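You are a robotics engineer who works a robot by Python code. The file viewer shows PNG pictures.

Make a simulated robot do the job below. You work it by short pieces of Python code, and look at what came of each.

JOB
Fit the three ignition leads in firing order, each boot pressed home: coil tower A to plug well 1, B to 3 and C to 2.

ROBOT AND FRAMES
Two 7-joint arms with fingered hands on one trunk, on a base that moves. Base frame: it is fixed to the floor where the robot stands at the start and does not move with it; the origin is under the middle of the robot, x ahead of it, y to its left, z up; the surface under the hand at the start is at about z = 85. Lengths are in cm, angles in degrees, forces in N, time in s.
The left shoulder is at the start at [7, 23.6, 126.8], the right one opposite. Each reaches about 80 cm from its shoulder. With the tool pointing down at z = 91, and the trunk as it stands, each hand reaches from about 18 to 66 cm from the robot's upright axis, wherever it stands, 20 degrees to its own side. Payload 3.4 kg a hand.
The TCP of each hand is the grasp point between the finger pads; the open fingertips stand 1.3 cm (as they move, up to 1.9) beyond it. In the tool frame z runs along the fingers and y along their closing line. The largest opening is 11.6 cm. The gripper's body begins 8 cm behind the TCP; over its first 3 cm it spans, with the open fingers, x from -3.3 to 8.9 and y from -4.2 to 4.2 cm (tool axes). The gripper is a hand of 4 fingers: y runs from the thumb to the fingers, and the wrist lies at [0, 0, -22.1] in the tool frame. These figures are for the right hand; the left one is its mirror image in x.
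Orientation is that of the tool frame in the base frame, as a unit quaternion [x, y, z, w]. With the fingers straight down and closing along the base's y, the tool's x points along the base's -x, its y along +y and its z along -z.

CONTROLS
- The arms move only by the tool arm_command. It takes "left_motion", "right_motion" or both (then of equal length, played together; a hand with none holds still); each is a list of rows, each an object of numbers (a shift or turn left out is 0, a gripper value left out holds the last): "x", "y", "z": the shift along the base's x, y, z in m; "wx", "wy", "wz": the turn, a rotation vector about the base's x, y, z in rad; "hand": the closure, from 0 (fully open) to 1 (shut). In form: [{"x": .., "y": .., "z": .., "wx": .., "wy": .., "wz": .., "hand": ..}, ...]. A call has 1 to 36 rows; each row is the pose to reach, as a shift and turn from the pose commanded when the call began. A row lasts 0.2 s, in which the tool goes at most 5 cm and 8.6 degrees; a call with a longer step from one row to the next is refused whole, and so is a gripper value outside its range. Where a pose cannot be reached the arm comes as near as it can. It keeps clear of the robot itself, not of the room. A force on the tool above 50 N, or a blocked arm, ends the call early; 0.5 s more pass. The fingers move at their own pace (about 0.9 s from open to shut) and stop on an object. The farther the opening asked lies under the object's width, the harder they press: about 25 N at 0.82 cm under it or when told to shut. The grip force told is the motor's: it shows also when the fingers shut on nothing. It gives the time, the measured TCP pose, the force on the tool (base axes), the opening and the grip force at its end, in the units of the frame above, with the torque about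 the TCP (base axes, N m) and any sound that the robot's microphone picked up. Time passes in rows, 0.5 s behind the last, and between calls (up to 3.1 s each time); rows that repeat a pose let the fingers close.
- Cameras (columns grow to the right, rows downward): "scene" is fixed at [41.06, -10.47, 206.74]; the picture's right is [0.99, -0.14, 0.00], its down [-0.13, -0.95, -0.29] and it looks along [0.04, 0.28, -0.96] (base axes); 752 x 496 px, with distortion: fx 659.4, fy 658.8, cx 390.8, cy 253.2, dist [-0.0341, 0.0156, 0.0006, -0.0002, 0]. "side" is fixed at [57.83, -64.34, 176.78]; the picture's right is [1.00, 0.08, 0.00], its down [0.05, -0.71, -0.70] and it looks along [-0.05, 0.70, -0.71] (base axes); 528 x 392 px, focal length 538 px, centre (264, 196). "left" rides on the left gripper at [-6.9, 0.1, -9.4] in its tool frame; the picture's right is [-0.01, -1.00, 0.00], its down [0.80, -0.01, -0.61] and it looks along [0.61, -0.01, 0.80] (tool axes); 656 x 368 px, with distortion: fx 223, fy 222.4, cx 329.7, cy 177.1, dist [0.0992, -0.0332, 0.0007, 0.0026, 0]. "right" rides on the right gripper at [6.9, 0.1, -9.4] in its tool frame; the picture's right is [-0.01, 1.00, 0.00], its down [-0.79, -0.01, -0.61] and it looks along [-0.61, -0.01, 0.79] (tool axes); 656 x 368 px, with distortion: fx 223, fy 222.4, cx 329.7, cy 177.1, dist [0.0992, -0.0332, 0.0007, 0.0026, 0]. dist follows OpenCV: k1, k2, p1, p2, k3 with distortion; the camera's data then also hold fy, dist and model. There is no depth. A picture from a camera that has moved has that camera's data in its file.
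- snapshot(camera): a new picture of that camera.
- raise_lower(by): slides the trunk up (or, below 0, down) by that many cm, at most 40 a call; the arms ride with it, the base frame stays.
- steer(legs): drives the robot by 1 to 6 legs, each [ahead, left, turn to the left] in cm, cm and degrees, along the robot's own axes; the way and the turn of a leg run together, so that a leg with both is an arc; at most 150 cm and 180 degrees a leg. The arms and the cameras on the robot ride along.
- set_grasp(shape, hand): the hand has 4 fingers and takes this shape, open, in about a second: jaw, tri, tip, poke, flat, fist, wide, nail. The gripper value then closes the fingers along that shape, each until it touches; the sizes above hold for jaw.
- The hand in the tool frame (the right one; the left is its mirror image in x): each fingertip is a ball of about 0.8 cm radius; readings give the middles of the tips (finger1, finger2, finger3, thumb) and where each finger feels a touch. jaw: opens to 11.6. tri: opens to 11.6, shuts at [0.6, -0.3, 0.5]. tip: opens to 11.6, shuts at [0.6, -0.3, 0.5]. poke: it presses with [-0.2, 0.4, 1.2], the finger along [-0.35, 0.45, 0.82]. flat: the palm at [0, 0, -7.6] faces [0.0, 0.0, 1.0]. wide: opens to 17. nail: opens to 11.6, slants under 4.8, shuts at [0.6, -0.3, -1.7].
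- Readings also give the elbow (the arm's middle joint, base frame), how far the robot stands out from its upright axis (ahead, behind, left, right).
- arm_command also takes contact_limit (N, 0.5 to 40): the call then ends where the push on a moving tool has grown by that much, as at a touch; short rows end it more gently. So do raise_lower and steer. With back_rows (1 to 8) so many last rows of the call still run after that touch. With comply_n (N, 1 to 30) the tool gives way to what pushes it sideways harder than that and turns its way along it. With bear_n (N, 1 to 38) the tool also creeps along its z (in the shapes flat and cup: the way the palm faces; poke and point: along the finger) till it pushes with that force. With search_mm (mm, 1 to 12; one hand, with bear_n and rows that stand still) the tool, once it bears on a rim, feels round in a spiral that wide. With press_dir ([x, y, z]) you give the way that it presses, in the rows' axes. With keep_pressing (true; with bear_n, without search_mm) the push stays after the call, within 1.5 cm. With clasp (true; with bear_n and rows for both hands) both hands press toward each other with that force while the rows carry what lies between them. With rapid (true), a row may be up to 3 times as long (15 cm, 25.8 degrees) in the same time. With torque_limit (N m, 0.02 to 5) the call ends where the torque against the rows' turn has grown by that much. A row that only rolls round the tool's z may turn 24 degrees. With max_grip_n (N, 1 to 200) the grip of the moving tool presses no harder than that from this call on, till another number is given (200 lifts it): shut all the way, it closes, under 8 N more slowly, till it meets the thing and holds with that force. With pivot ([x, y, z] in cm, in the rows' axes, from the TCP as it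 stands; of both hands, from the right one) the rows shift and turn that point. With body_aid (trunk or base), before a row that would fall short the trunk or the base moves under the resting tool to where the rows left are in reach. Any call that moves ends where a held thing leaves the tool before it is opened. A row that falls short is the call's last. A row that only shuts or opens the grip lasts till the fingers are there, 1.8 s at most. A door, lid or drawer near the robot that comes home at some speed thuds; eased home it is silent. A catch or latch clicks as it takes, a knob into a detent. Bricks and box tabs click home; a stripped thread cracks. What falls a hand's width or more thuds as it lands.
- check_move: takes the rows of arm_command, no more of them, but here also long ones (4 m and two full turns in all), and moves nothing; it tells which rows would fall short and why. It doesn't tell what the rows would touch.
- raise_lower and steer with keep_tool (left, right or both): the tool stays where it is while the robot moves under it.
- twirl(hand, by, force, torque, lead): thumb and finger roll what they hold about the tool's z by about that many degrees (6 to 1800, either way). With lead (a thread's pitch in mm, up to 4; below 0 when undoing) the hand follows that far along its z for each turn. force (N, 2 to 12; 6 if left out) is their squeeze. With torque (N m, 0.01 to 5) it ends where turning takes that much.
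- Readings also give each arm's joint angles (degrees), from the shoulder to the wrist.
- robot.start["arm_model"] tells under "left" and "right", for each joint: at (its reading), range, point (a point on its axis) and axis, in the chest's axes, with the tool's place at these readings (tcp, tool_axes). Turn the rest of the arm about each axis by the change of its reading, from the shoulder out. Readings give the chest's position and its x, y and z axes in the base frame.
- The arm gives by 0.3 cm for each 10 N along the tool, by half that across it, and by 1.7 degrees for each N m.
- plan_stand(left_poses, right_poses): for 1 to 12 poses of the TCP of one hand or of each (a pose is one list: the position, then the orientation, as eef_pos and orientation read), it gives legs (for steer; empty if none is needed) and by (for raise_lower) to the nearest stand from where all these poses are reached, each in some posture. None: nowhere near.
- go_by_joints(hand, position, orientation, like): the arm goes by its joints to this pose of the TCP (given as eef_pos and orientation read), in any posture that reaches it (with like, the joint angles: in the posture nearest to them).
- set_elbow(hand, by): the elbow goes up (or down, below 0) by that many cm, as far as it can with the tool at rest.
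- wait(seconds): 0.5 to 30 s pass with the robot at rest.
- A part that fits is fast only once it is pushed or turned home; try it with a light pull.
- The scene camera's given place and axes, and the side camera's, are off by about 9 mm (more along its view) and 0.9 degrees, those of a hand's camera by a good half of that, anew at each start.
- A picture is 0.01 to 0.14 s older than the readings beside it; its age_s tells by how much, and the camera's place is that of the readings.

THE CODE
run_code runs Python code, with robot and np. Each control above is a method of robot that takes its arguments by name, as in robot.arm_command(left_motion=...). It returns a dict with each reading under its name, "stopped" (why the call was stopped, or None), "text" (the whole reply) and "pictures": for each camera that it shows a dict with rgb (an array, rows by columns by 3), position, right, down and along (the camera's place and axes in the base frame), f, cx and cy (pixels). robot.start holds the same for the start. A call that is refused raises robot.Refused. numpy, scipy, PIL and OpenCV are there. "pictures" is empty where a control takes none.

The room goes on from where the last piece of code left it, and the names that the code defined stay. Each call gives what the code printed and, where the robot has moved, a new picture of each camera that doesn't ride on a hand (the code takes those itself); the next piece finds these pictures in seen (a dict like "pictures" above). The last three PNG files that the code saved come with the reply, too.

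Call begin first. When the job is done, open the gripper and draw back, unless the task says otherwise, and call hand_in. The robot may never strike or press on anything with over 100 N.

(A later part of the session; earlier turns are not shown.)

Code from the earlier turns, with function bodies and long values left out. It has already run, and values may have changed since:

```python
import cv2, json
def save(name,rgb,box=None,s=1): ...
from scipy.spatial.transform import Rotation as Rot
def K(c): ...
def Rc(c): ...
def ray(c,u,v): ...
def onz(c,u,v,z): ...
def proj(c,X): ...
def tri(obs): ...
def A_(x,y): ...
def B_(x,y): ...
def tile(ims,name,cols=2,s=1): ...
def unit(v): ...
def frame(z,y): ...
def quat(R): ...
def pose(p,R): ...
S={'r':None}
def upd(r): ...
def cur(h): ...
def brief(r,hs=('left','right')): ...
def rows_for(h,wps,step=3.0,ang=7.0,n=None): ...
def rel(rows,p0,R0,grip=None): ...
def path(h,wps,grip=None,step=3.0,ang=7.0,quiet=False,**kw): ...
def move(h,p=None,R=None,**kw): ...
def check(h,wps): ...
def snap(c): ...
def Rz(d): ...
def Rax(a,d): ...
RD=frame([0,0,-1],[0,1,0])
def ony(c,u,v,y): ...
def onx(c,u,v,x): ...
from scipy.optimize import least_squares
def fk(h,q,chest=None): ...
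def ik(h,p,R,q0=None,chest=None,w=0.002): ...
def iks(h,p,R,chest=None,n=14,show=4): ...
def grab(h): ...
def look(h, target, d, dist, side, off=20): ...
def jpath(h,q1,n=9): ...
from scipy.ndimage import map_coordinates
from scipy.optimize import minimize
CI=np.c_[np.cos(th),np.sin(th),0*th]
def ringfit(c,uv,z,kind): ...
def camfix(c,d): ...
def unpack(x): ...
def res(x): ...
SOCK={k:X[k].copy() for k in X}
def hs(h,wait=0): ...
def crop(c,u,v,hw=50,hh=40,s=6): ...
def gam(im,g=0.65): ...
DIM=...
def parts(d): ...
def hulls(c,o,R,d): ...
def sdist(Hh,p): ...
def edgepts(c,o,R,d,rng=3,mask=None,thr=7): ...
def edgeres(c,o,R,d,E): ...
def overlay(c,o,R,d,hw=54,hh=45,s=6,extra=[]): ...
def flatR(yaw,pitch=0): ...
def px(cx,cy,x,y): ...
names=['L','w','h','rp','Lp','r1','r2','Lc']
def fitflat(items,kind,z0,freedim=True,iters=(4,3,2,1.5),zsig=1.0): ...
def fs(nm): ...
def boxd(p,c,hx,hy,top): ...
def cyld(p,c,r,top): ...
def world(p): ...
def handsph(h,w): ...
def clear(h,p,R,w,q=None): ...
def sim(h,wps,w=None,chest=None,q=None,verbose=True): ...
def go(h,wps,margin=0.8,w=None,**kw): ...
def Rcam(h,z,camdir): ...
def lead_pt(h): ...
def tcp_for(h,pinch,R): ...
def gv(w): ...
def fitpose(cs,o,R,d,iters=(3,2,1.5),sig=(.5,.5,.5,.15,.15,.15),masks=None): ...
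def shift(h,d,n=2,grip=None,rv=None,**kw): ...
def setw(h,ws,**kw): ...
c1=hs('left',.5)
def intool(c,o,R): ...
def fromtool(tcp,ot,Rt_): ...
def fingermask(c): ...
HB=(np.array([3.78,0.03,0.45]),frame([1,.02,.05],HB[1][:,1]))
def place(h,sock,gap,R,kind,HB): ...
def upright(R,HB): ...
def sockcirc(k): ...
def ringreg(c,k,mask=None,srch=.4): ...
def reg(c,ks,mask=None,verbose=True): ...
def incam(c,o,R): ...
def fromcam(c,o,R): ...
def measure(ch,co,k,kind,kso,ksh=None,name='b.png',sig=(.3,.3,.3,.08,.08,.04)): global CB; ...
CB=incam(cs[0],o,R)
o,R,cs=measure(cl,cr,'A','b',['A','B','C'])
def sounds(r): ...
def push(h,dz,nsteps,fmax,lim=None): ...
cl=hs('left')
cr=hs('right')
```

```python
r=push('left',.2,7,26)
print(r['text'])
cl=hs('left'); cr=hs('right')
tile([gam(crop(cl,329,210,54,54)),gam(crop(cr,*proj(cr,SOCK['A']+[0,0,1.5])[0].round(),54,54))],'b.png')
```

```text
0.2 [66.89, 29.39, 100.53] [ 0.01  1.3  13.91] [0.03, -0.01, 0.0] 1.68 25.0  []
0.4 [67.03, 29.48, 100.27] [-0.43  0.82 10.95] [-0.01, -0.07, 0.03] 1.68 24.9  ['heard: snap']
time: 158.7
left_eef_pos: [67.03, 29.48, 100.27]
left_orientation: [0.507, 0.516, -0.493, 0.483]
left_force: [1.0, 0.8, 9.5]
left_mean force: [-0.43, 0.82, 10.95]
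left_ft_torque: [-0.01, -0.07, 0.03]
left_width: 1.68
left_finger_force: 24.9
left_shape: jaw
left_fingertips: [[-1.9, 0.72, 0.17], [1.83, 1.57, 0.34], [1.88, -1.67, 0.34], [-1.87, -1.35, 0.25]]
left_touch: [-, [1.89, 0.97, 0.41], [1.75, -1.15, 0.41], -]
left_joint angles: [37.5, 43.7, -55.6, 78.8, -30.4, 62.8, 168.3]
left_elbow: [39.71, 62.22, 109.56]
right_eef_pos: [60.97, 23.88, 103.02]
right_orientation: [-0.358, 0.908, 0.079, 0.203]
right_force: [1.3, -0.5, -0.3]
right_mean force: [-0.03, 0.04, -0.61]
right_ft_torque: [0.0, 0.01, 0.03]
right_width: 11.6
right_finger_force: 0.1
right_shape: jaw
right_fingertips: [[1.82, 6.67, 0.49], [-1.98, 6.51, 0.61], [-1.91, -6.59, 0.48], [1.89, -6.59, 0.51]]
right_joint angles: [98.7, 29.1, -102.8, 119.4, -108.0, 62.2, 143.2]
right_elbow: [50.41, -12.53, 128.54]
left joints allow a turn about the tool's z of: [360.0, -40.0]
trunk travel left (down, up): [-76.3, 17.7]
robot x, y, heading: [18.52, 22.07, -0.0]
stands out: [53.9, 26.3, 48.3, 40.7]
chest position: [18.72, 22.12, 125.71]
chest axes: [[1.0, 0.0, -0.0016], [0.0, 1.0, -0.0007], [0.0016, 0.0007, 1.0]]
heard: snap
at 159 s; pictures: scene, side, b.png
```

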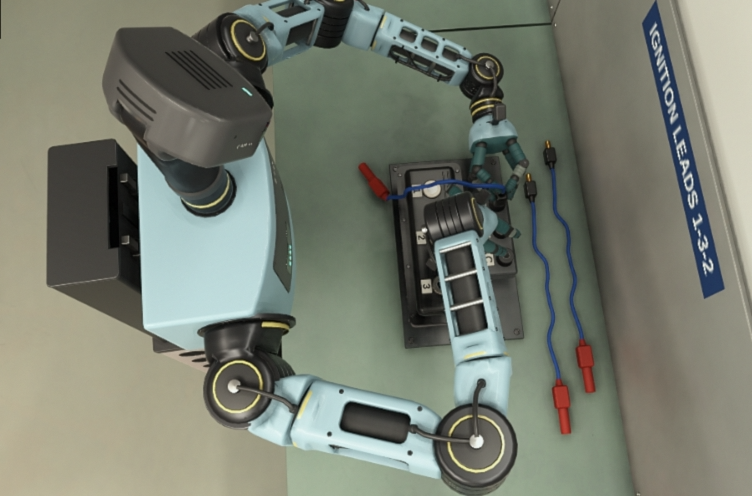

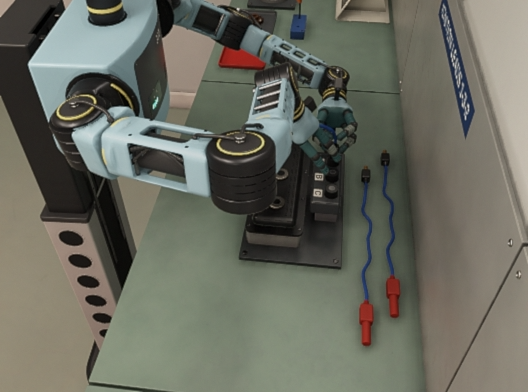

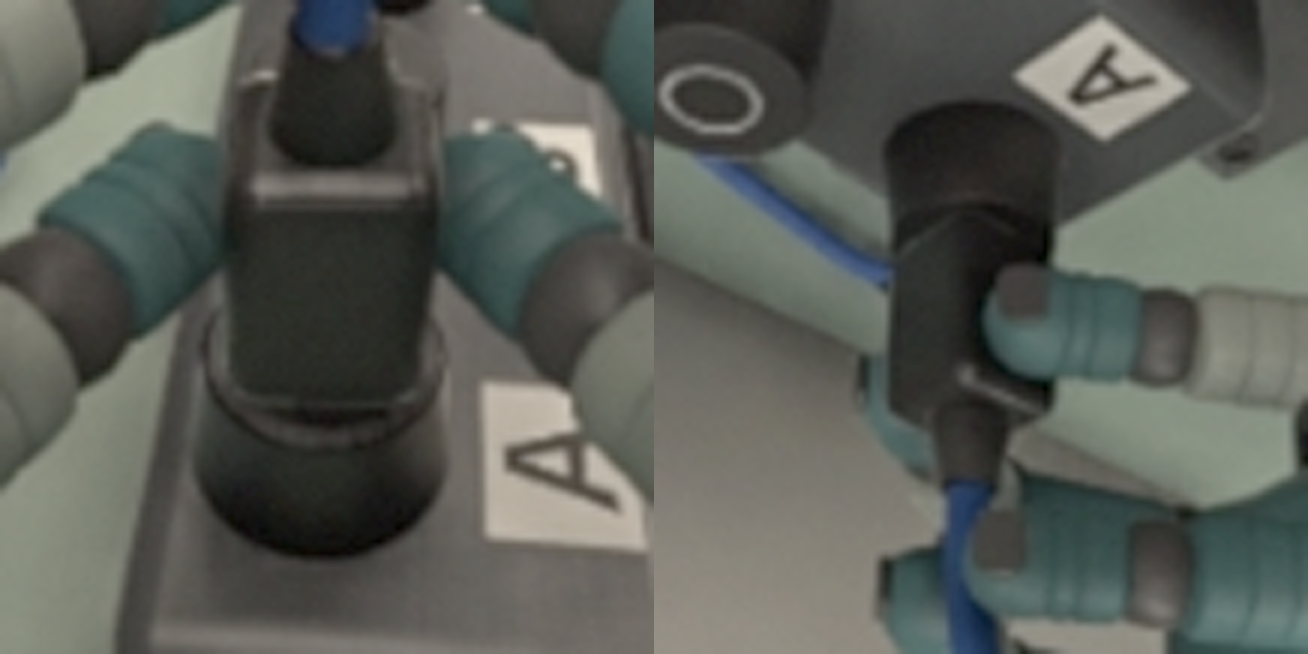

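```python
r=push('left',.15,3,18)
def pulltest(h,f=-6,dz=.12,n=12):
    z=0
    for i in range(n):
        r=upd(robot.arm_command(**{h+'_motion':[dict(z=dz/100)]*4})); z+=dz
        F=np.array(r[h+'_mean force']); print(' up',round(z,2),r[h+'_eef_pos'][2],F,sounds(r))
        if F[2]<f or sounds(r): break
    return r
r=pulltest('left')
cr2=hs('right')
r=push('left',.15,8,9)
tile([gam(crop(c,*proj(cr,SOCK['A']+[0,0,1.5])[0].round(),54,54)) for c in (cr,cr2)],'b.png')
```

```text
0.15 [66.99, 29.3, 100.15] [ 0.53  1.19 11.35] [-0.02, -0.06, 0.0] 1.68 25.0  []
0.3 [66.99, 29.32, 100.12] [ 0.22  1.68 15.58] [-0.03, -0.03, -0.01] 1.68 25.0  []
0.45 [66.99, 29.33, 100.1] [ 0.1   1.39 18.78] [-0.05, -0.02, -0.02] 1.68 24.7  []
 up 0.12 100.11 [-0.02  1.24 17.45] []
 up 0.24 100.12 [-0.34  1.28 14.36] []
 up 0.36 100.13 [-0.42  0.9  11.32] []
 up 0.48 100.15 [0.06 1.24 8.6 ] []
 up 0.6 100.16 [-0.02  0.84  5.63] []
 up 0.72 100.17 [-0.11  0.85  2.84] []
 up 0.84 100.2 [-0.12  0.58 -0.97] []
 up 0.96 100.29 [-0.41  1.8  -5.25] []
 up 1.08 100.32 [-0.97  1.46 -9.65] []
0.15 [66.91, 29.42, 100.32] [-1.29  0.66 -8.71] [0.02, 0.01, 0.01] 1.69 24.9  []
0.3 [66.88, 29.41, 100.28] [ 0.08  0.61 -1.12] [0.03, -0.07, -0.02] 1.69 24.6  []
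0.45 [66.88, 29.41, 100.26] [-0.08  0.56  4.95] [-0.03, 0.0, 0.04] 1.69 24.9  []
0.6 [66.88, 29.41, 100.24] [-0.4   0.76  7.38] [0.02, -0.01, -0.05] 1.69 25.4  []
0.75 [67.0, 29.31, 100.22] [-0.12  1.19 10.1 ] [0.05, -0.04, -0.01] 1.69 24.8  []
at 176 s; pictures: scene, side, b.png
```

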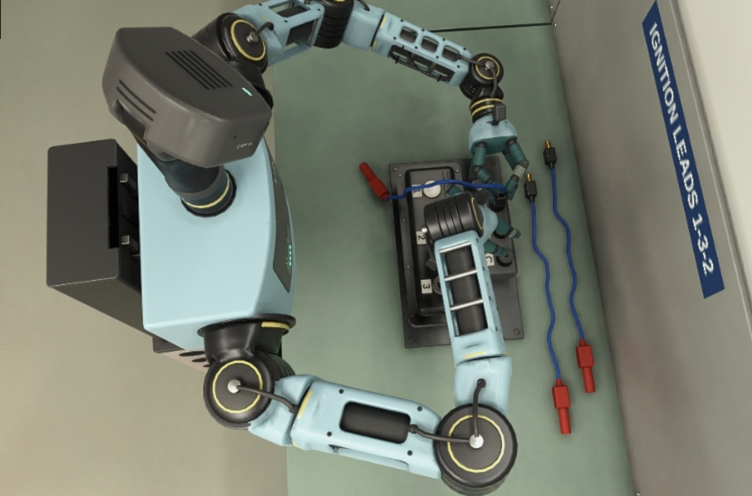

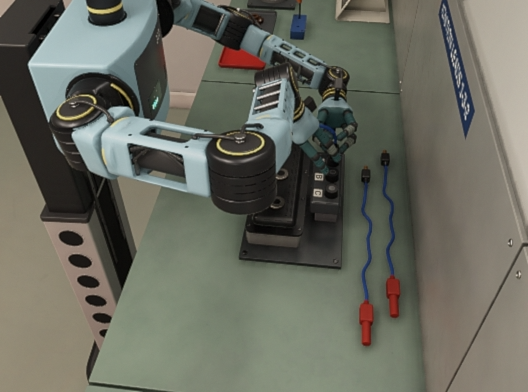

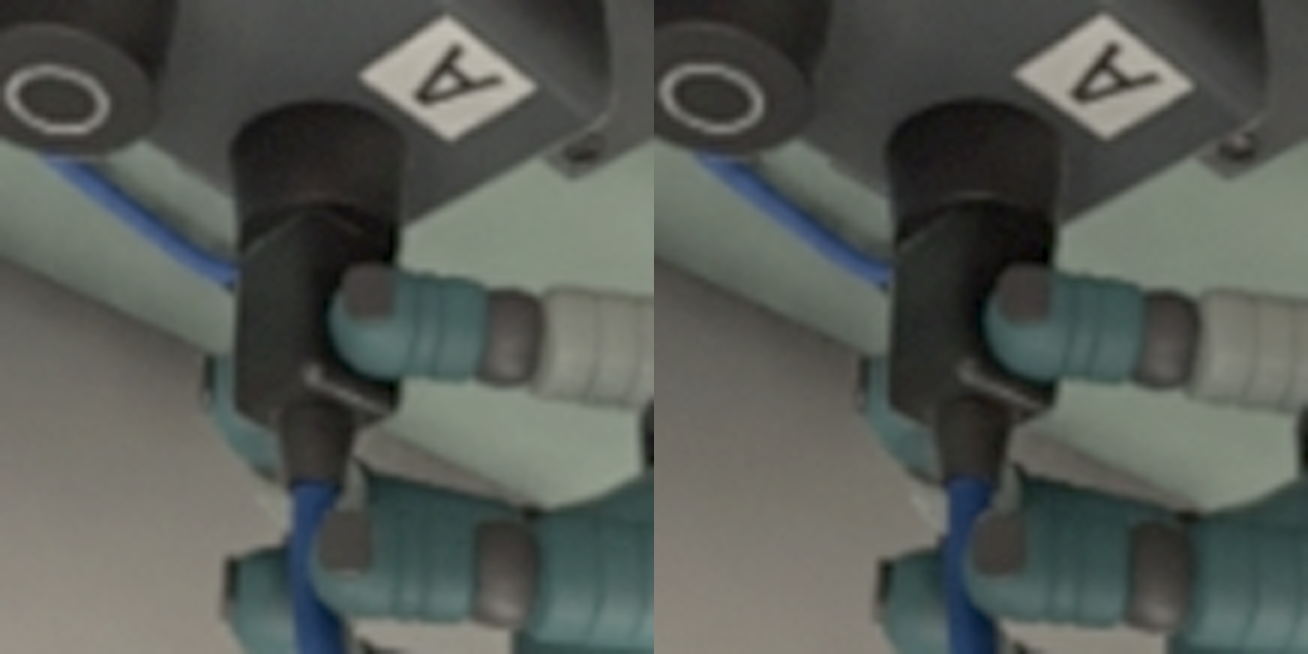

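```python
shift('left',[0,0,.3])
p,R=cur('right')
go('right',[(p+[0,-8,1],None),([56,-6,106],Rz(90)@RD)])
setw('left',[1.6,2.2,3,4,4.6,4.6])
r=shift('left',[0,9,0],n=8,contact_limit=5); brief(r,['left'])
FITTED=['A']
c=hs('left',1); save('a.png',c['rgb'],None,2)
```

```text
t 179.9 stopped: None base [18.52, 22.07, -0.0] chest z 125.84
  right [55.88, -5.97, 105.91] z [-0.  0. -1.] y [-1. -0.  0.] F [-0.1, -0.1, -0.6] w 11.6 g 0.1 q [107.7, 77.1, -104.1, 127.9, -84.9, 90.1, 50.3] el [34.08, -27.77, 127.8]
  >> left_touch: [-, [1.91, 1.02, 0.4], [1.81, -1.22, 0.41], -]
t 183.3 stopped: None base [18.52, 22.07, -0.0] chest z 125.83
  left [66.95, 29.46, 100.29] z [-0.   -1.   -0.05] y [ 1.   -0.   -0.02] F [-0.08, 0.2, -0.11] w 4.55 g 0.0 q [37.6, 43.8, -55.9, 78.5, -30.3, 62.9, 168.2] el [39.61, 62.94, 109.86]
  tips [[-1.84, 3.06, 0.49], [1.89, 3.07, 0.54], [1.86, -3.11, 0.5], [-1.88, -3.15, 0.51]]
t 187.4 stopped: None base [18.52, 22.07, -0.0] chest z 125.83
  left [66.79, 38.37, 100.01] z [-0.   -1.   -0.05] y [ 1.   -0.   -0.02] F [0.2, -0.2, -0.6] w 4.55 g 0.3 q [36.8, 50.3, -53.3, 71.5, -26.2, 75.3, 164.4] el [38.46, 65.22, 111.33]
at 188 s; pictures: scene, side, a.png
```

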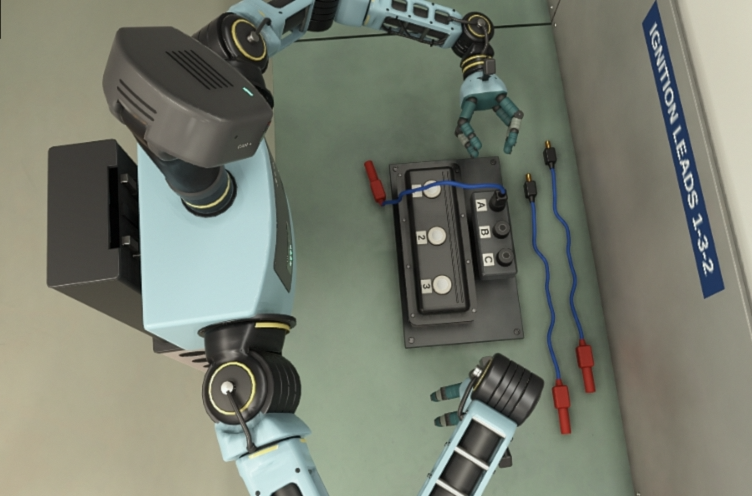

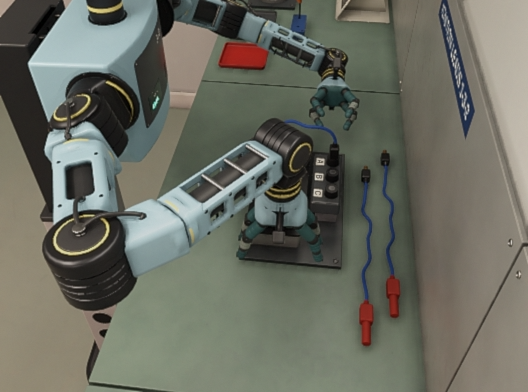

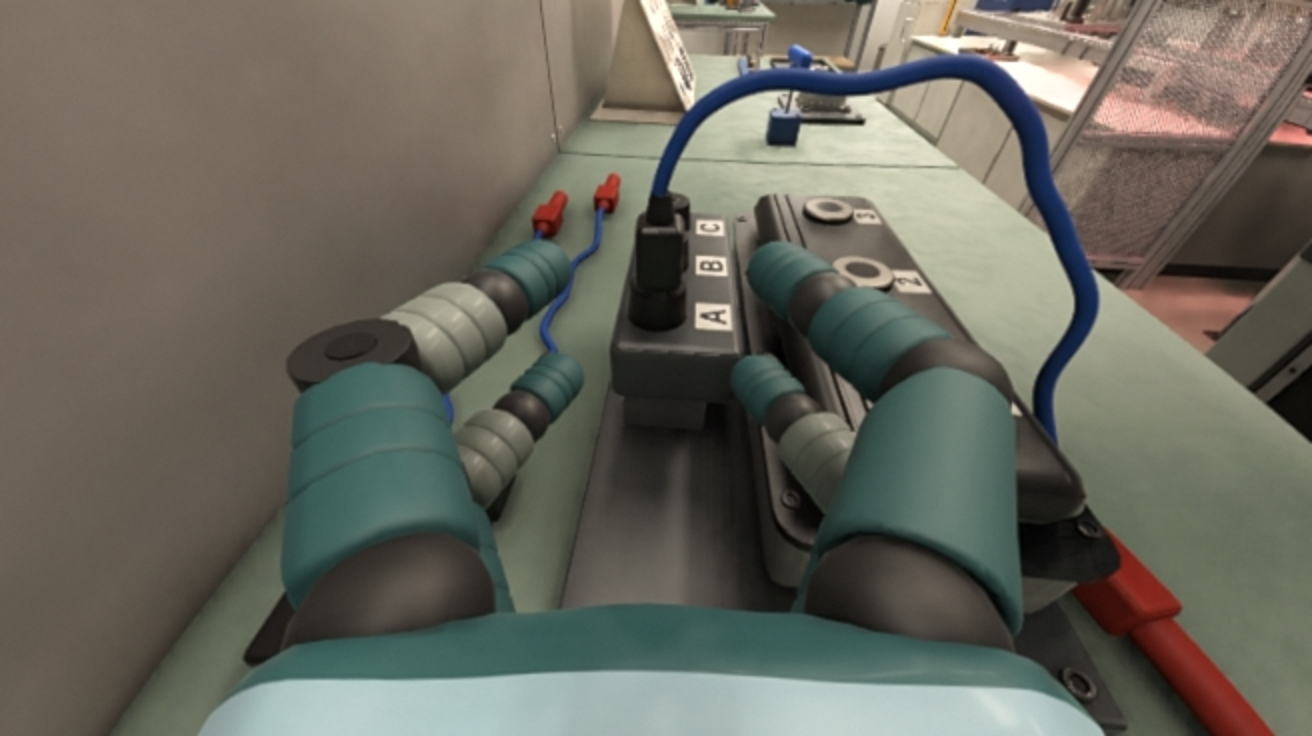

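```python
go('left',[([66,52,104],None),([64,56,102],Rcam('left',[0,0,-1],[-1,1,0]))])
r=upd(robot.steer(legs=[[-12,0,0]])); brief(r)
r=upd(robot.raise_lower(by=4)); brief(r,[])
W={}
for nm,tg,d,dist,side in [('a',[45.5,38.5,87],[-0.1,0.75,0.65],19,[0,0,1]),('b',[45.5,38.5,87],[-0.7,0.3,0.75],19,[0.3,0,1])]:
    p,R=look('left',tg,d,dist,side,15); print(p,R[:,2]); sim('left',[(p,R)])
```

```text
t 194.8 stopped: None base [18.52, 22.07, -0.0] chest z 125.9
  left [64.1, 56.05, 102.13] z [-0. -0. -1.] y [-0.71 -0.7   0.  ] F [0.5, -0.8, -0.2] w 4.56 g 0.0 q [116.7, 67.4, -124.4, 104.7, -82.6, 78.4, 78.4] el [37.52, 70.17, 130.1]
t 196.8 stopped: None base [6.33, 22.19, -0.2] chest z 125.72
  left [52.2, 55.91, 102.11] z [-0. -0. -1.] y [-0.71 -0.71  0.  ] F [-0.1, -0.9, -0.5] w 4.56 g 0.0 q [116.7, 67.8, -124.4, 105.0, -82.8, 78.2, 78.5] el [25.21, 70.37, 130.19]
  right [43.89, -6.07, 105.77] z [-0. -0. -1.] y [-1. -0.  0.] F [0.0, 0.1, 0.9] w 11.6 g 0.0 q [106.7, 77.0, -103.1, 127.9, -85.1, 90.2, 50.3] el [22.14, -27.44, 127.77]
t 198.0 stopped: None base [6.34, 22.19, -0.2] chest z 129.7
[44.32 47.35 89.09] [ 0.12 -0.89 -0.43]
   [44.3 47.3 89.1] q [  68.   68. -124.   83.    2.   54.  129.] err 0.0 clear (1.36, 'table', 'tip')
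[37.25 41.44 89.72] [ 0.81 -0.31 -0.49]
   [37.3 41.4 89.7] q [  86.   17. -144.  138. -161.   98.   48.] err 11.94 clear (1.75, 'table', 'tip')
at 198 s; pictures: scene, side
```

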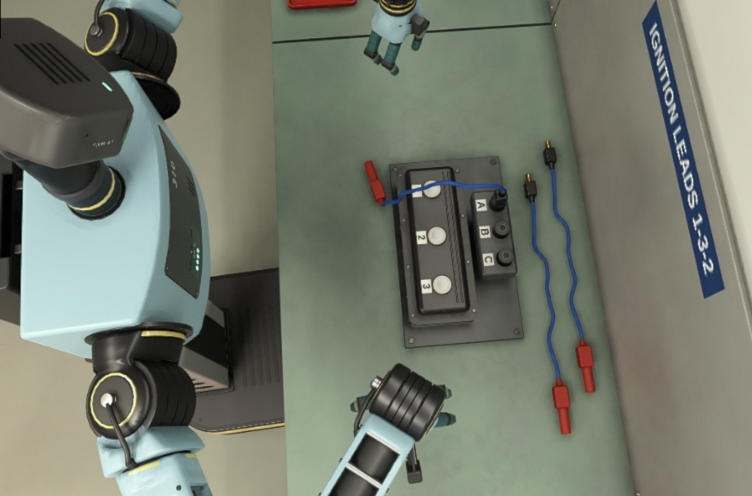

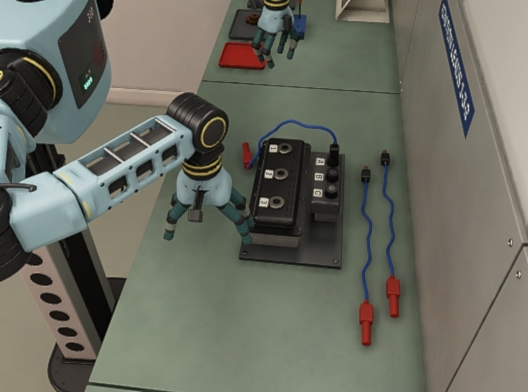

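```python
Ra=Rcam('left',[0,0,-1],[-.3,1,0])
go('left',[([42,47,96],Ra)],grip=gv(9),w=9)
W['a']=hs('left',.5)
Rr=Rcam('right',[0.15,0.15,-1],[-1,-.7,0])
go('right',[([37,10,102],Rcam('right',[0,0,-1],[-.5,-1,0])),([37,29,95],Rr)])
W['b']=hs('right',.5)
tile([W['a']['rgb'],W['b']['rgb']],'a.png',cols=1,s=2)
```

```text
t 199.8 stopped: None base [6.34, 22.19, -0.2] chest z 129.44
  left [41.92, 47.1, 95.98] z [ 0.01  0.   -1.  ] y [-0.96 -0.29 -0.01] F [0.7, 0.0, -0.6] w 9.12 g 0.1 q [101.6, 68.3, -125.9, 128.4, -103.1, 67.7, 78.1] el [25.8, 70.21, 130.47]
t 203.9 stopped: None base [6.34, 22.19, -0.2] chest z 129.49
  right [36.98, 29.05, 94.99] z [ 0.14  0.15 -0.98] y [-0.57  0.82  0.04] F [0.4, 0.3, -0.2] w 11.6 g 0.0 q [79.2, 9.4, -106.4, 114.4, -118.8, 72.9, 166.3] el [40.05, -3.09, 123.47]
at 204 s; pictures: scene, side, a.png
```

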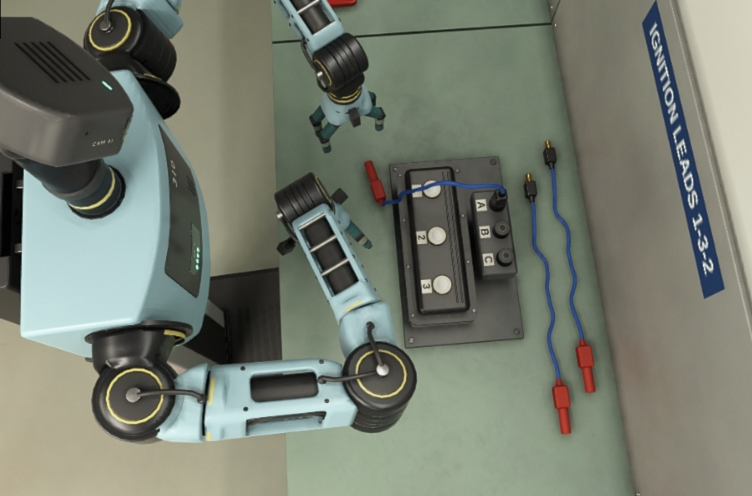

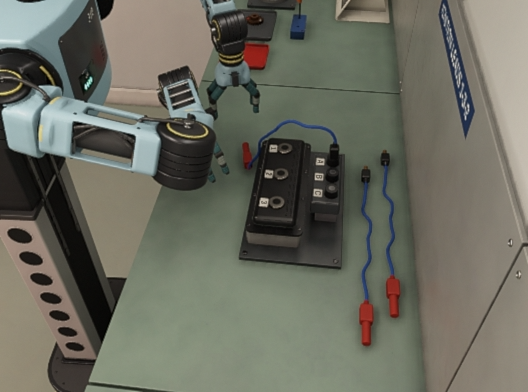

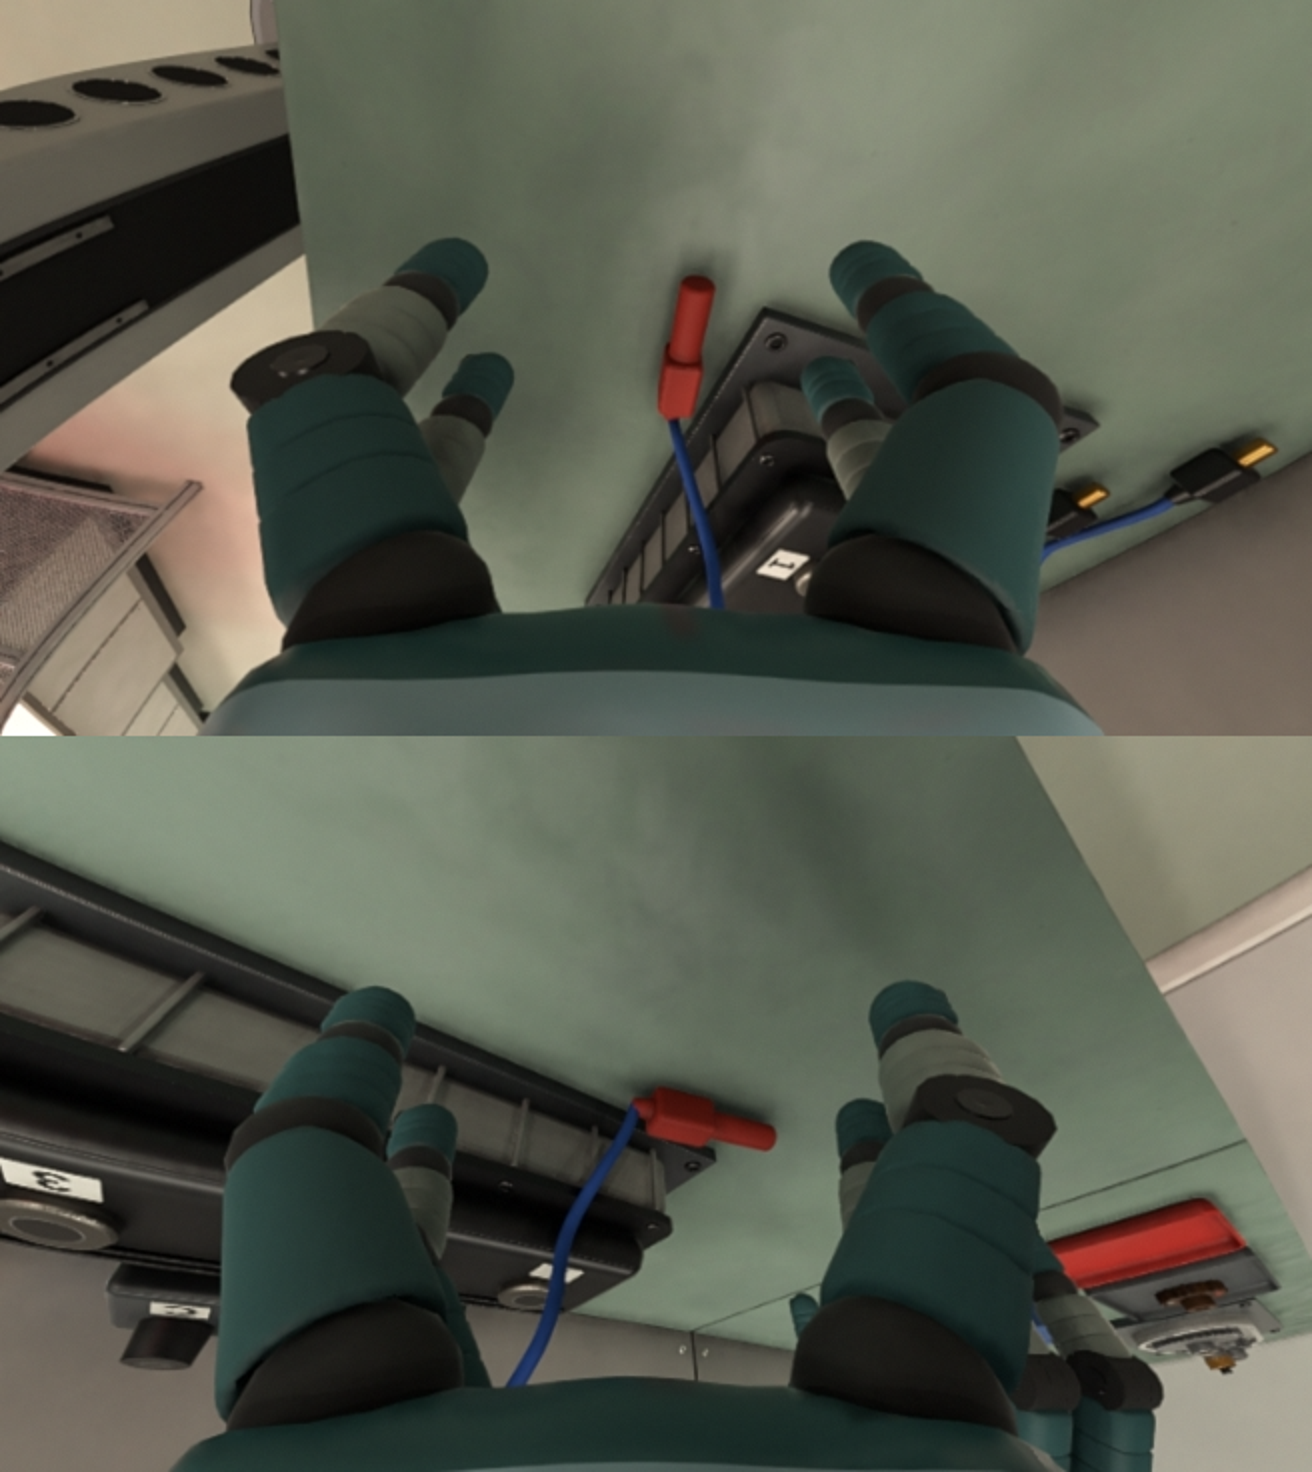

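```python
tip,e=tri([(W['a'],697/2,287/2),(W['b'],770/2,(1137-736)/2)]); ctr,e2=tri([(W['a'],681/2,385/2),(W['b'],683/2,(1117-736)/2)]); print(tip,e,ctr,e2)
a=unit(np.r_[(tip-ctr)[:2],0]); o=ctr+a*1.87; R=frame(a,[0,0,1])
cs=[W['a'],W['b']]
o,R=fitpose(cs,o,R,DIM['r'],iters=(4,3,2,1.5),masks=[fingermask(c) for c in cs]); print(o,R)
def fitdims(cs,o,R,kind,iters=(2,1.5)):
    d0=DIM[kind]; x0=np.r_[[d0[n] for n in names],np.zeros(6+3*len(cs))]; x=x0.copy()
    un=lambda x:(o+R@x[8:11],R@Rot.from_rotvec(x[11:14]).as_matrix(),dict(zip(names,x[:8])))
    cc=lambda x:[camfix(c,np.r_[x[14+3*i:17+3*i],0,0,0]) for i,c in enumerate(cs)]
    for rng in iters:
        Es=[edgepts(c,*un(x),rng,fingermask(c)) for c in cc(x)]
        x=least_squares(lambda x:np.concatenate([edgeres(c,*un(x),E)/.5 for c,E in zip(cc(x),Es)]+[(x-x0)/np.r_[[.15]*8,[.5]*3,[.1]*3,[.1]*3*len(cs)]]),x,loss='cauchy',max_nfev=15).x
    return un(x),cc(x)
(o,R,d),cs=fitdims(cs,o,R,'r'); print(o,R,{k:round(v,2) for k,v in d.items()})
tile([overlay(c,o,R,d) for c in cs],'b.png')
```

```text
[44.6  44.18 86.43] [0.14, 0.14] [45.82 38.04 86.55] [0.23, 0.23]
[45.49 39.99 86.24] [[-0.98 -0.11 -0.18]
 [-0.18 -0.02  0.98]
 [-0.11  0.99  0.  ]]
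[45.49 39.87 86.26] [[-0.98 -0.01 -0.18]
 [-0.18 -0.    0.98]
 [-0.01  1.   -0.  ]] {'L': np.float64(3.78), 'w': np.float64(2.48), 'h': np.float64(2.07), 'rp': np.float64(0.86), 'Lp': np.float64(4.45), 'r1': np.float64(0.77), 'r2': np.float64(0.33), 'Lc': np.float64(1.24)}
at 204 s; pictures: b.png
```

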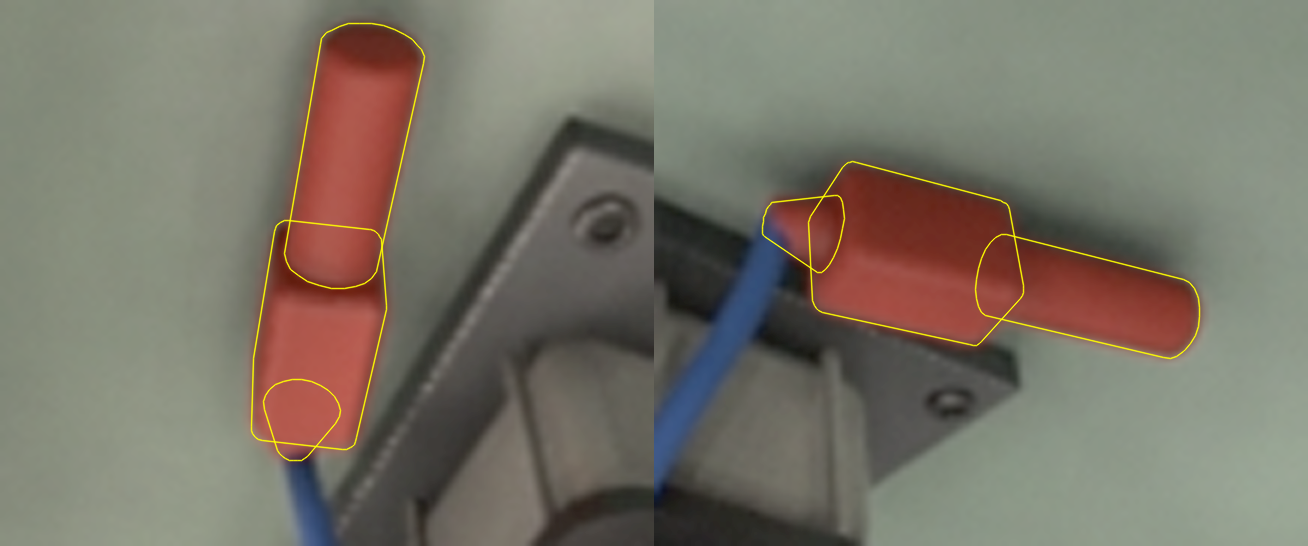

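```python
DIM['r']=dict(L=3.8,w=2.5,h=2.05,rp=.85,Lp=4.45,r1=.72,r2=.42,Lc=1.2)
oR,RR=o.copy(),R.copy(); a=unit(np.r_[RR[:2,2],0])
go('right',[([38,10,102],Rcam('right',[0,0,-1],[-.3,-1,0]))])
Rp=Rcam('left',[0,0,-1],a); pp=tcp_for('left',oR+a*2.8,Rp)
yaw=30; dr_=np.array([np.cos(np.radians(yaw)),np.sin(np.radians(yaw)),0]); dl_=np.array([dr_[1],-dr_[0],0])
Rl=Rcam('left',dl_,[0,0,-1]); HO=np.array([49,36,102.5])  # front face of the body at the handover
pl=tcp_for('left',HO-[0,0,2.8],Rl)
sim('left',[(pp+[0,0,5],Rp),(pp,Rp),(pp+[0,-1,10],Rp),(pl,Rl)],w=3.6)
Rr=Rcam('right',dr_,[0,0,1]); pr=tcp_for('right',HO+[0,0,2.4],Rr); pw=tcp_for('right',SOCK['w1']+[0,0,2.4],Rr)
sim('right',[(pr-dr_*12+[0,-5,0],Rr),(pr,Rr),(pw+[0,0,6],Rr),(pw,Rr)],w=4)
iks('right',pw,Rr); iks('left',pl,Rl);
```

```text
t 206.3 stopped: None base [6.34, 22.19, -0.2] chest z 130.24
  right [37.9, 9.91, 102.06] z [ 0.01  0.   -1.  ] y [-0.96  0.29 -0.01] F [-0.3, -0.1, 0.1] w 11.6 g 0.0 q [94.8, 46.9, -107.7, 135.3, -98.4, 77.7, 105.7] el [34.26, -19.74, 131.21]
   [44.7 44.5 91.7] q [  91.   56. -122.  117. -105.   62.   74.] err 0.0 clear (2.83, 'flange', 'link')
   [44.7 44.5 86.7] q [  84.   52. -124.  110. -109.   56.   76.] err 0.0 clear (0.44, 'table', 'tip')
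   [44.7 43.5 96.7] q [  96.   58. -119.  121. -100.   68.   75.] err 0.0 clear (2.4, 'flange', 'link')
   [48.8 36.4 97.8] q [ 16.  65. -65. 100.  20.  40. -66.] err 0.01 clear (0.48, 'cover', 'tip')
   [ 38.2  24.8 106.8] q [ 111.  -20. -135.  141. -161.  112.   63.] err 5.61 clear (10.91, 'cover', 'tip')
   [ 48.6  35.8 106.8] q [ 111.  -20. -132.  114. -161.   87.   52.] err 5.38 clear (9.4, 'cover', 'knuckle')
   [ 55.2  33.3 105.1] q [ 111.  -20. -139.  106. -161.   79.   56.] err 6.01 clear (6.9, 'cover', 'box')
   [55.2 33.3 99.1] q [ 102.  -20. -141.   99. -161.   77.   53.] err 7.97 clear (1.43, 'cover', 'knuckle')
   m 38 [ 35.  15. -89.  89. 115.  50.  17.] el [ 29.  -6. 108.]
   m 24 [ -0.   1. -47.  89.  85.  17.   6.] el [ 15.   0. 103.]
   m 16 [  48.   14. -104.   89.  -55.  -61. -156.] el [ 33.  -5. 112.]
   m 14 [  -8.   -9.  -36.   89. -129.   -6. -152.] el [ 12.   4. 103.]
   m 44 [ 37.  67. -91. 100.  36.  44. -77.] el [ 22.  70. 120.]
   m 44 [ 11.  63. -58. 100.  15.  39. -62.] el [ 18.  69. 116.]
   m 44 [ -4.  56. -37. 100.  -6.  39. -47.] el [ 14.  67. 114.]
   m 44 [ -6.  55. -34. 100.  -9.  39. -45.] el [ 14.  67. 113.]
at 206 s; pictures: scene, side
```

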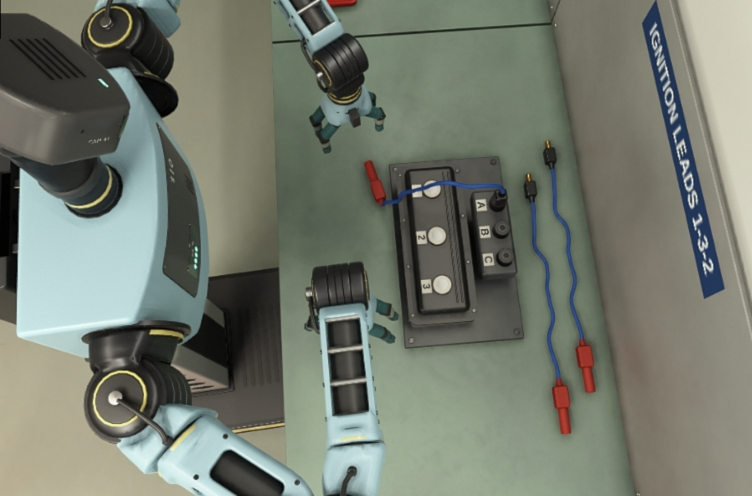

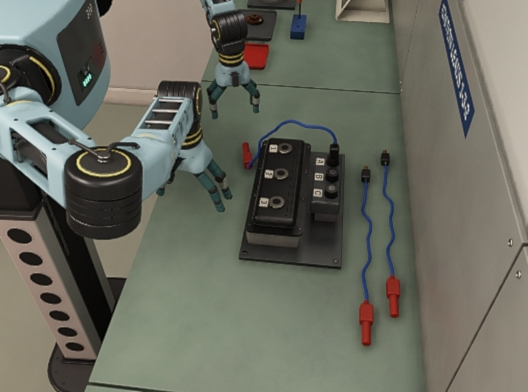

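```python
go('right',[([42,-8,108],Rcam('right',[0,0,-1],[1,-.3,0]))])
r=upd(robot.steer(legs=[[0,7,0.2]])); brief(r)
Rx=Rcam('right',[1,0,0],[0,0,1])
sim('right',[([52,-5,108],Rcam('right',[1,0,-1],[0,0,1])),([56,-5,106],Rx),([48,10,107],Rr),(pr-dr_*7,Rr)],w=4)
o_=iks('right',[56,-5,106],Rx); o_=iks('right',pr-dr_*7,Rr)
```

```text
t 210.2 stopped: None base [6.34, 22.19, -0.2] chest z 130.21
  right [42.11, -7.92, 108.01] z [ 0. -0. -1.] y [-0.29 -0.96  0.  ] F [-0.5, 1.5, 0.3] w 11.6 g 0.1 q [102.0, 83.6, -102.7, 131.6, -89.8, 88.6, -25.4] el [19.48, -28.8, 131.16]
t 212.0 stopped: None base [6.42, 28.92, 0.3] chest z 130.18
  left [41.8, 54.23, 96.13] z [ 0. -0. -1.] y [-0.96 -0.29 -0.  ] F [-0.6, 0.2, -0.7] w 9.12 g 0.1 q [97.3, 68.7, -122.9, 127.6, -104.5, 67.7, 77.8] el [25.61, 77.39, 130.52]
  right [42.22, -0.94, 107.79] z [ 0. -0. -1.] y [-0.28 -0.96 -0.  ] F [0.5, 0.4, -0.6] w 11.6 g 0.1 q [102.0, 83.6, -102.7, 131.6, -89.8, 88.6, -25.4] el [19.27, -21.4, 131.1]
   [ 52.  -5. 108.] q [  96.  100. -111.  138. -138.   50.  -34.] err 0.0 clear (16.18, 'cover', 'tip')
   [ 56.  -5. 106.] q [ 122.  123. -144.  129. -161.    7.  -47.] err 8.32 clear (13.34, 'cover', 'knuckle')
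   [ 48.  10. 107.] q [  86.   82. -144.  133.  -85.  -52. -129.] err 7.66 clear (9.67, 'cover', 'tip')
   [ 42.5  32.3 106.8] q [  60.   29. -123.  129.  -53.  -86. -166.] err 0.0 clear (9.68, 'cover', 'tip')
   m 22 [ -28.   14.   14.  122. -129.    7. -122.] el [  4.  -2. 106.]
   m 22 [ -28.   13.   14.  122. -124.    8. -127.] el [  4.  -2. 105.]
   m 22 [  46.   84.  -96.  122.  -62.  -60. -135.] el [ 18. -22. 126.]
   m 22 [  23.   83.  -72.  122.  -63.  -58. -137.] el [ 17. -21. 125.]
   m 15 [ -43.    0.  -34.  129. -137.    4. -155.] el [ -3.   7. 108.]
   m 15 [ -42.    1.  -35.  129. -146.    4. -145.] el [ -3.   6. 108.]
   m 15 [  35.   37. -101.  129.  117.   69.    3.] el [ 27.  -9. 111.]
   m 15 [-40.   4. -36. 129. -27.  -4.  97.] el [ -2.   5. 108.]
at 212 s; pictures: scene, side
```

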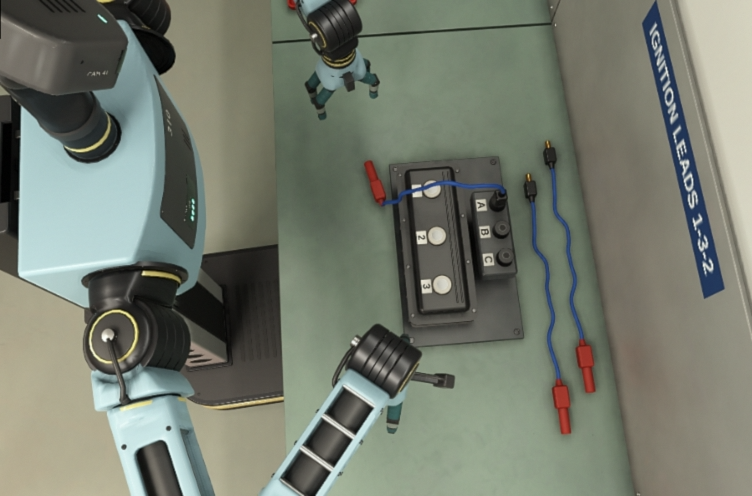

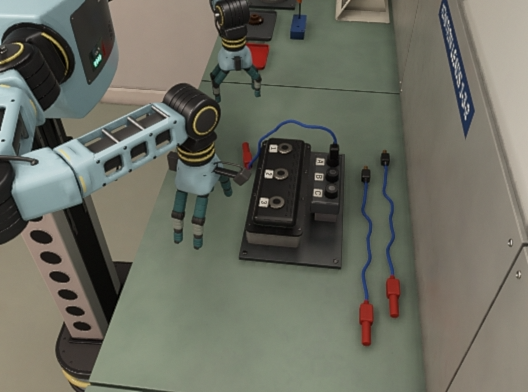

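```python
def jgo(h,p,R,like,margin=4,do=True):
    q1,e=ik(h,np.array(p,float),R,like); q0=np.array(S['r'][h+'_joint angles']); worst=(99,)
    for s in np.linspace(0,1,9):
        q=q0+(q1-q0)*s; T,Ro,pp_=fk(h,q); c=clear(h,T,Ro,S['r'][h+'_width'],q); worst=min(worst,c); print(T.round(0),Ro[:,2].round(1),'wr',pp_[5].round(0),'el',pp_[3].round(0),c)
    print(q1.round(0),round(e,2))
    if do and e<.3 and worst[0]>margin:
        r=upd(robot.go_by_joints(hand=h,position=[float(x) for x in p],orientation=quat(R),like=[float(x) for x in q1])); brief(r,[h])
setw('right',[4.5]*3)
jgo('right',[56,-2,109],Rx,[35,70,-80,122,117,58,43],do=False)
```

```text
t 214.0 stopped: None base [6.41, 28.92, 0.3] chest z 130.16
  right [42.12, -0.79, 107.98] z [ 0. -0. -1.] y [-0.28 -0.96  0.  ] F [0.04, -0.12, 0.04] w 4.48 g 0.0 q [102.0, 83.6, -102.7, 131.6, -89.8, 88.6, -25.4] el [19.27, -21.4, 131.1]
  tips [[1.94, 2.95, 0.45], [-1.88, 3.03, 0.53], [-1.92, -3.08, 0.51], [1.91, -3.0, 0.43]]
[ 42.  -1. 108.] [ 0. -0. -1.] wr [ 42.  -1. 130.] el [ 19. -21. 131.] (16.0, 'cover', 'tip')
[ 34.   7. 108.] [-0.4  0.4 -0.9] wr [ 42.  -1. 127.] el [ 19. -21. 130.] (17.58, 'cover', 'tip')
[ 28.  13. 114.] [-0.6  0.6 -0.5] wr [ 41.  -1. 124.] el [ 19. -21. 129.] (20.05, 'cover', 'cam')
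[ 28.  17. 122.] [-0.6  0.8  0. ] wr [ 41.  -1. 122.] el [ 19. -21. 129.] (23.49, 'cover', 'cam')
[ 33.  17. 129.] [-0.3  0.8  0.4] wr [ 40.  -1. 119.] el [ 19. -21. 128.] (23.06, 'cover', 'wrist')
[ 41.  14. 132.] [0.1 0.7 0.7] wr [ 39.  -1. 116.] el [ 19. -21. 127.] (21.38, 'cover', 'wrist')
[ 49.   9. 129.] [0.5 0.5 0.7] wr [ 37.  -2. 114.] el [ 18. -21. 127.] (20.12, 'cover', 'wrist')
[ 55.   3. 121.] [0.9 0.2 0.4] wr [ 36.  -2. 111.] el [ 18. -21. 126.] (19.05, 'cover', 'palm')
[ 56.  -2. 109.] [1. 0. 0.] wr [ 34.  -2. 109.] el [ 17. -21. 126.] (13.64, 'cover', 'knuckle')
[ 35.  84. -80. 129. 124.  60.  35.] 0.0
at 214 s; pictures: scene, side
```

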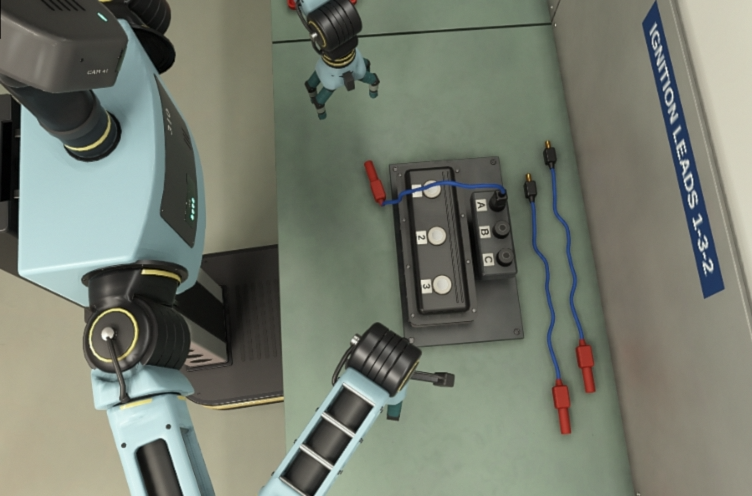

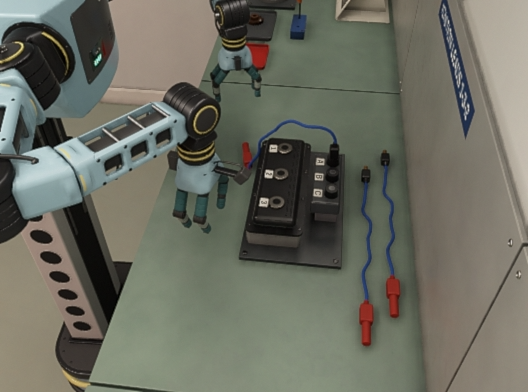

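```python
go('right',[([51,-4,108],None)])
jgo('right',[63,-4,109],Rx,[35,70,-80,122,117,58,43])
go('left',[(pp+[0,0,4],Rp)],grip=gv(3.8))
c=hs('left',.6); o1,R1=fitpose([c],oR,RR,DIM['r'],masks=[fingermask(c)],sig=(.4,.1,.4,.01,.1,.01)); print(o1-oR,R1[:,2])
save('a.png',c['rgb'],None,2); save('b.png',overlay(c,o1,R1,DIM['r'],65,65,5))
```

```text
t 215.4 stopped: None base [6.41, 28.92, 0.3] chest z 130.26
  right [50.97, -3.84, 108.01] z [-0. -0. -1.] y [-0.28 -0.96  0.  ] F [0.3, -0.2, 0.1] w 4.48 g 0.1 q [99.4, 72.1, -100.7, 108.8, -88.1, 87.4, -36.8] el [24.71, -19.84, 131.56]
[ 51.  -4. 108.] [ 0. -0. -1.] wr [ 51.  -4. 130.] el [ 25. -20. 132.] (16.65, 'cover', 'tip')
[ 44.   6. 108.] [-0.3  0.4 -0.9] wr [ 50.  -4. 127.] el [ 25. -20. 130.] (12.79, 'cover', 'tip')
[ 40.  13. 113.] [-0.4  0.8 -0.5] wr [ 50.  -4. 124.] el [ 24. -20. 129.] (17.14, 'cover', 'cam')
[ 40.  17. 120.] [-0.4  0.9 -0. ] wr [ 49.  -4. 121.] el [ 24. -20. 128.] (17.55, 'cover', 'cam')
[ 45.  17. 127.] [-0.1  0.9  0.4] wr [ 48.  -4. 118.] el [ 23. -20. 127.] (20.96, 'cover', 'cam')
[ 51.  13. 130.] [0.2 0.7 0.6] wr [ 46.  -4. 116.] el [ 22. -20. 126.] (20.42, 'cover', 'wrist')
[ 58.   7. 127.] [0.6 0.5 0.6] wr [ 45.  -4. 113.] el [ 22. -20. 125.] (18.77, 'cover', 'wrist')
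[ 63.   1. 120.] [0.9 0.2 0.4] wr [ 43.  -4. 111.] el [ 21. -20. 124.] (17.56, 'cover', 'wrist')
[ 63.  -4. 109.] [1. 0. 0.] wr [ 41.  -4. 109.] el [ 20. -20. 124.] (14.62, 'cover', 'knuckle')
[ 40.  77. -77. 115. 128.  50.  36.] 0.0
t 219.2 stopped: None base [6.41, 28.92, 0.3] chest z 130.3
  right [63.08, -3.87, 109.05] z [ 1. -0.  0.] y [-0. -1.  0.] F [0.1, 0.4, 1.0] w 4.49 g 0.1 q [40.0, 76.9, -77.0, 115.4, 127.9, 50.3, 36.1] el [19.83, -20.5, 124.07]
t 221.3 stopped: None base [6.42, 28.91, 0.3] chest z 130.1
  left [44.89, 44.54, 90.84] z [-0. -0. -1.] y [-0.98 -0.17  0.  ] F [0.2, -0.7, 0.1] w 3.83 g 0.0 q [87.9, 42.4, -120.1, 113.5, -105.4, 61.8, 85.2] el [34.95, 69.13, 127.91]
[0.16 0.17 0.14] [-0.18  0.98  0.04]
at 222 s; pictures: scene, side, a.png, b.png
```

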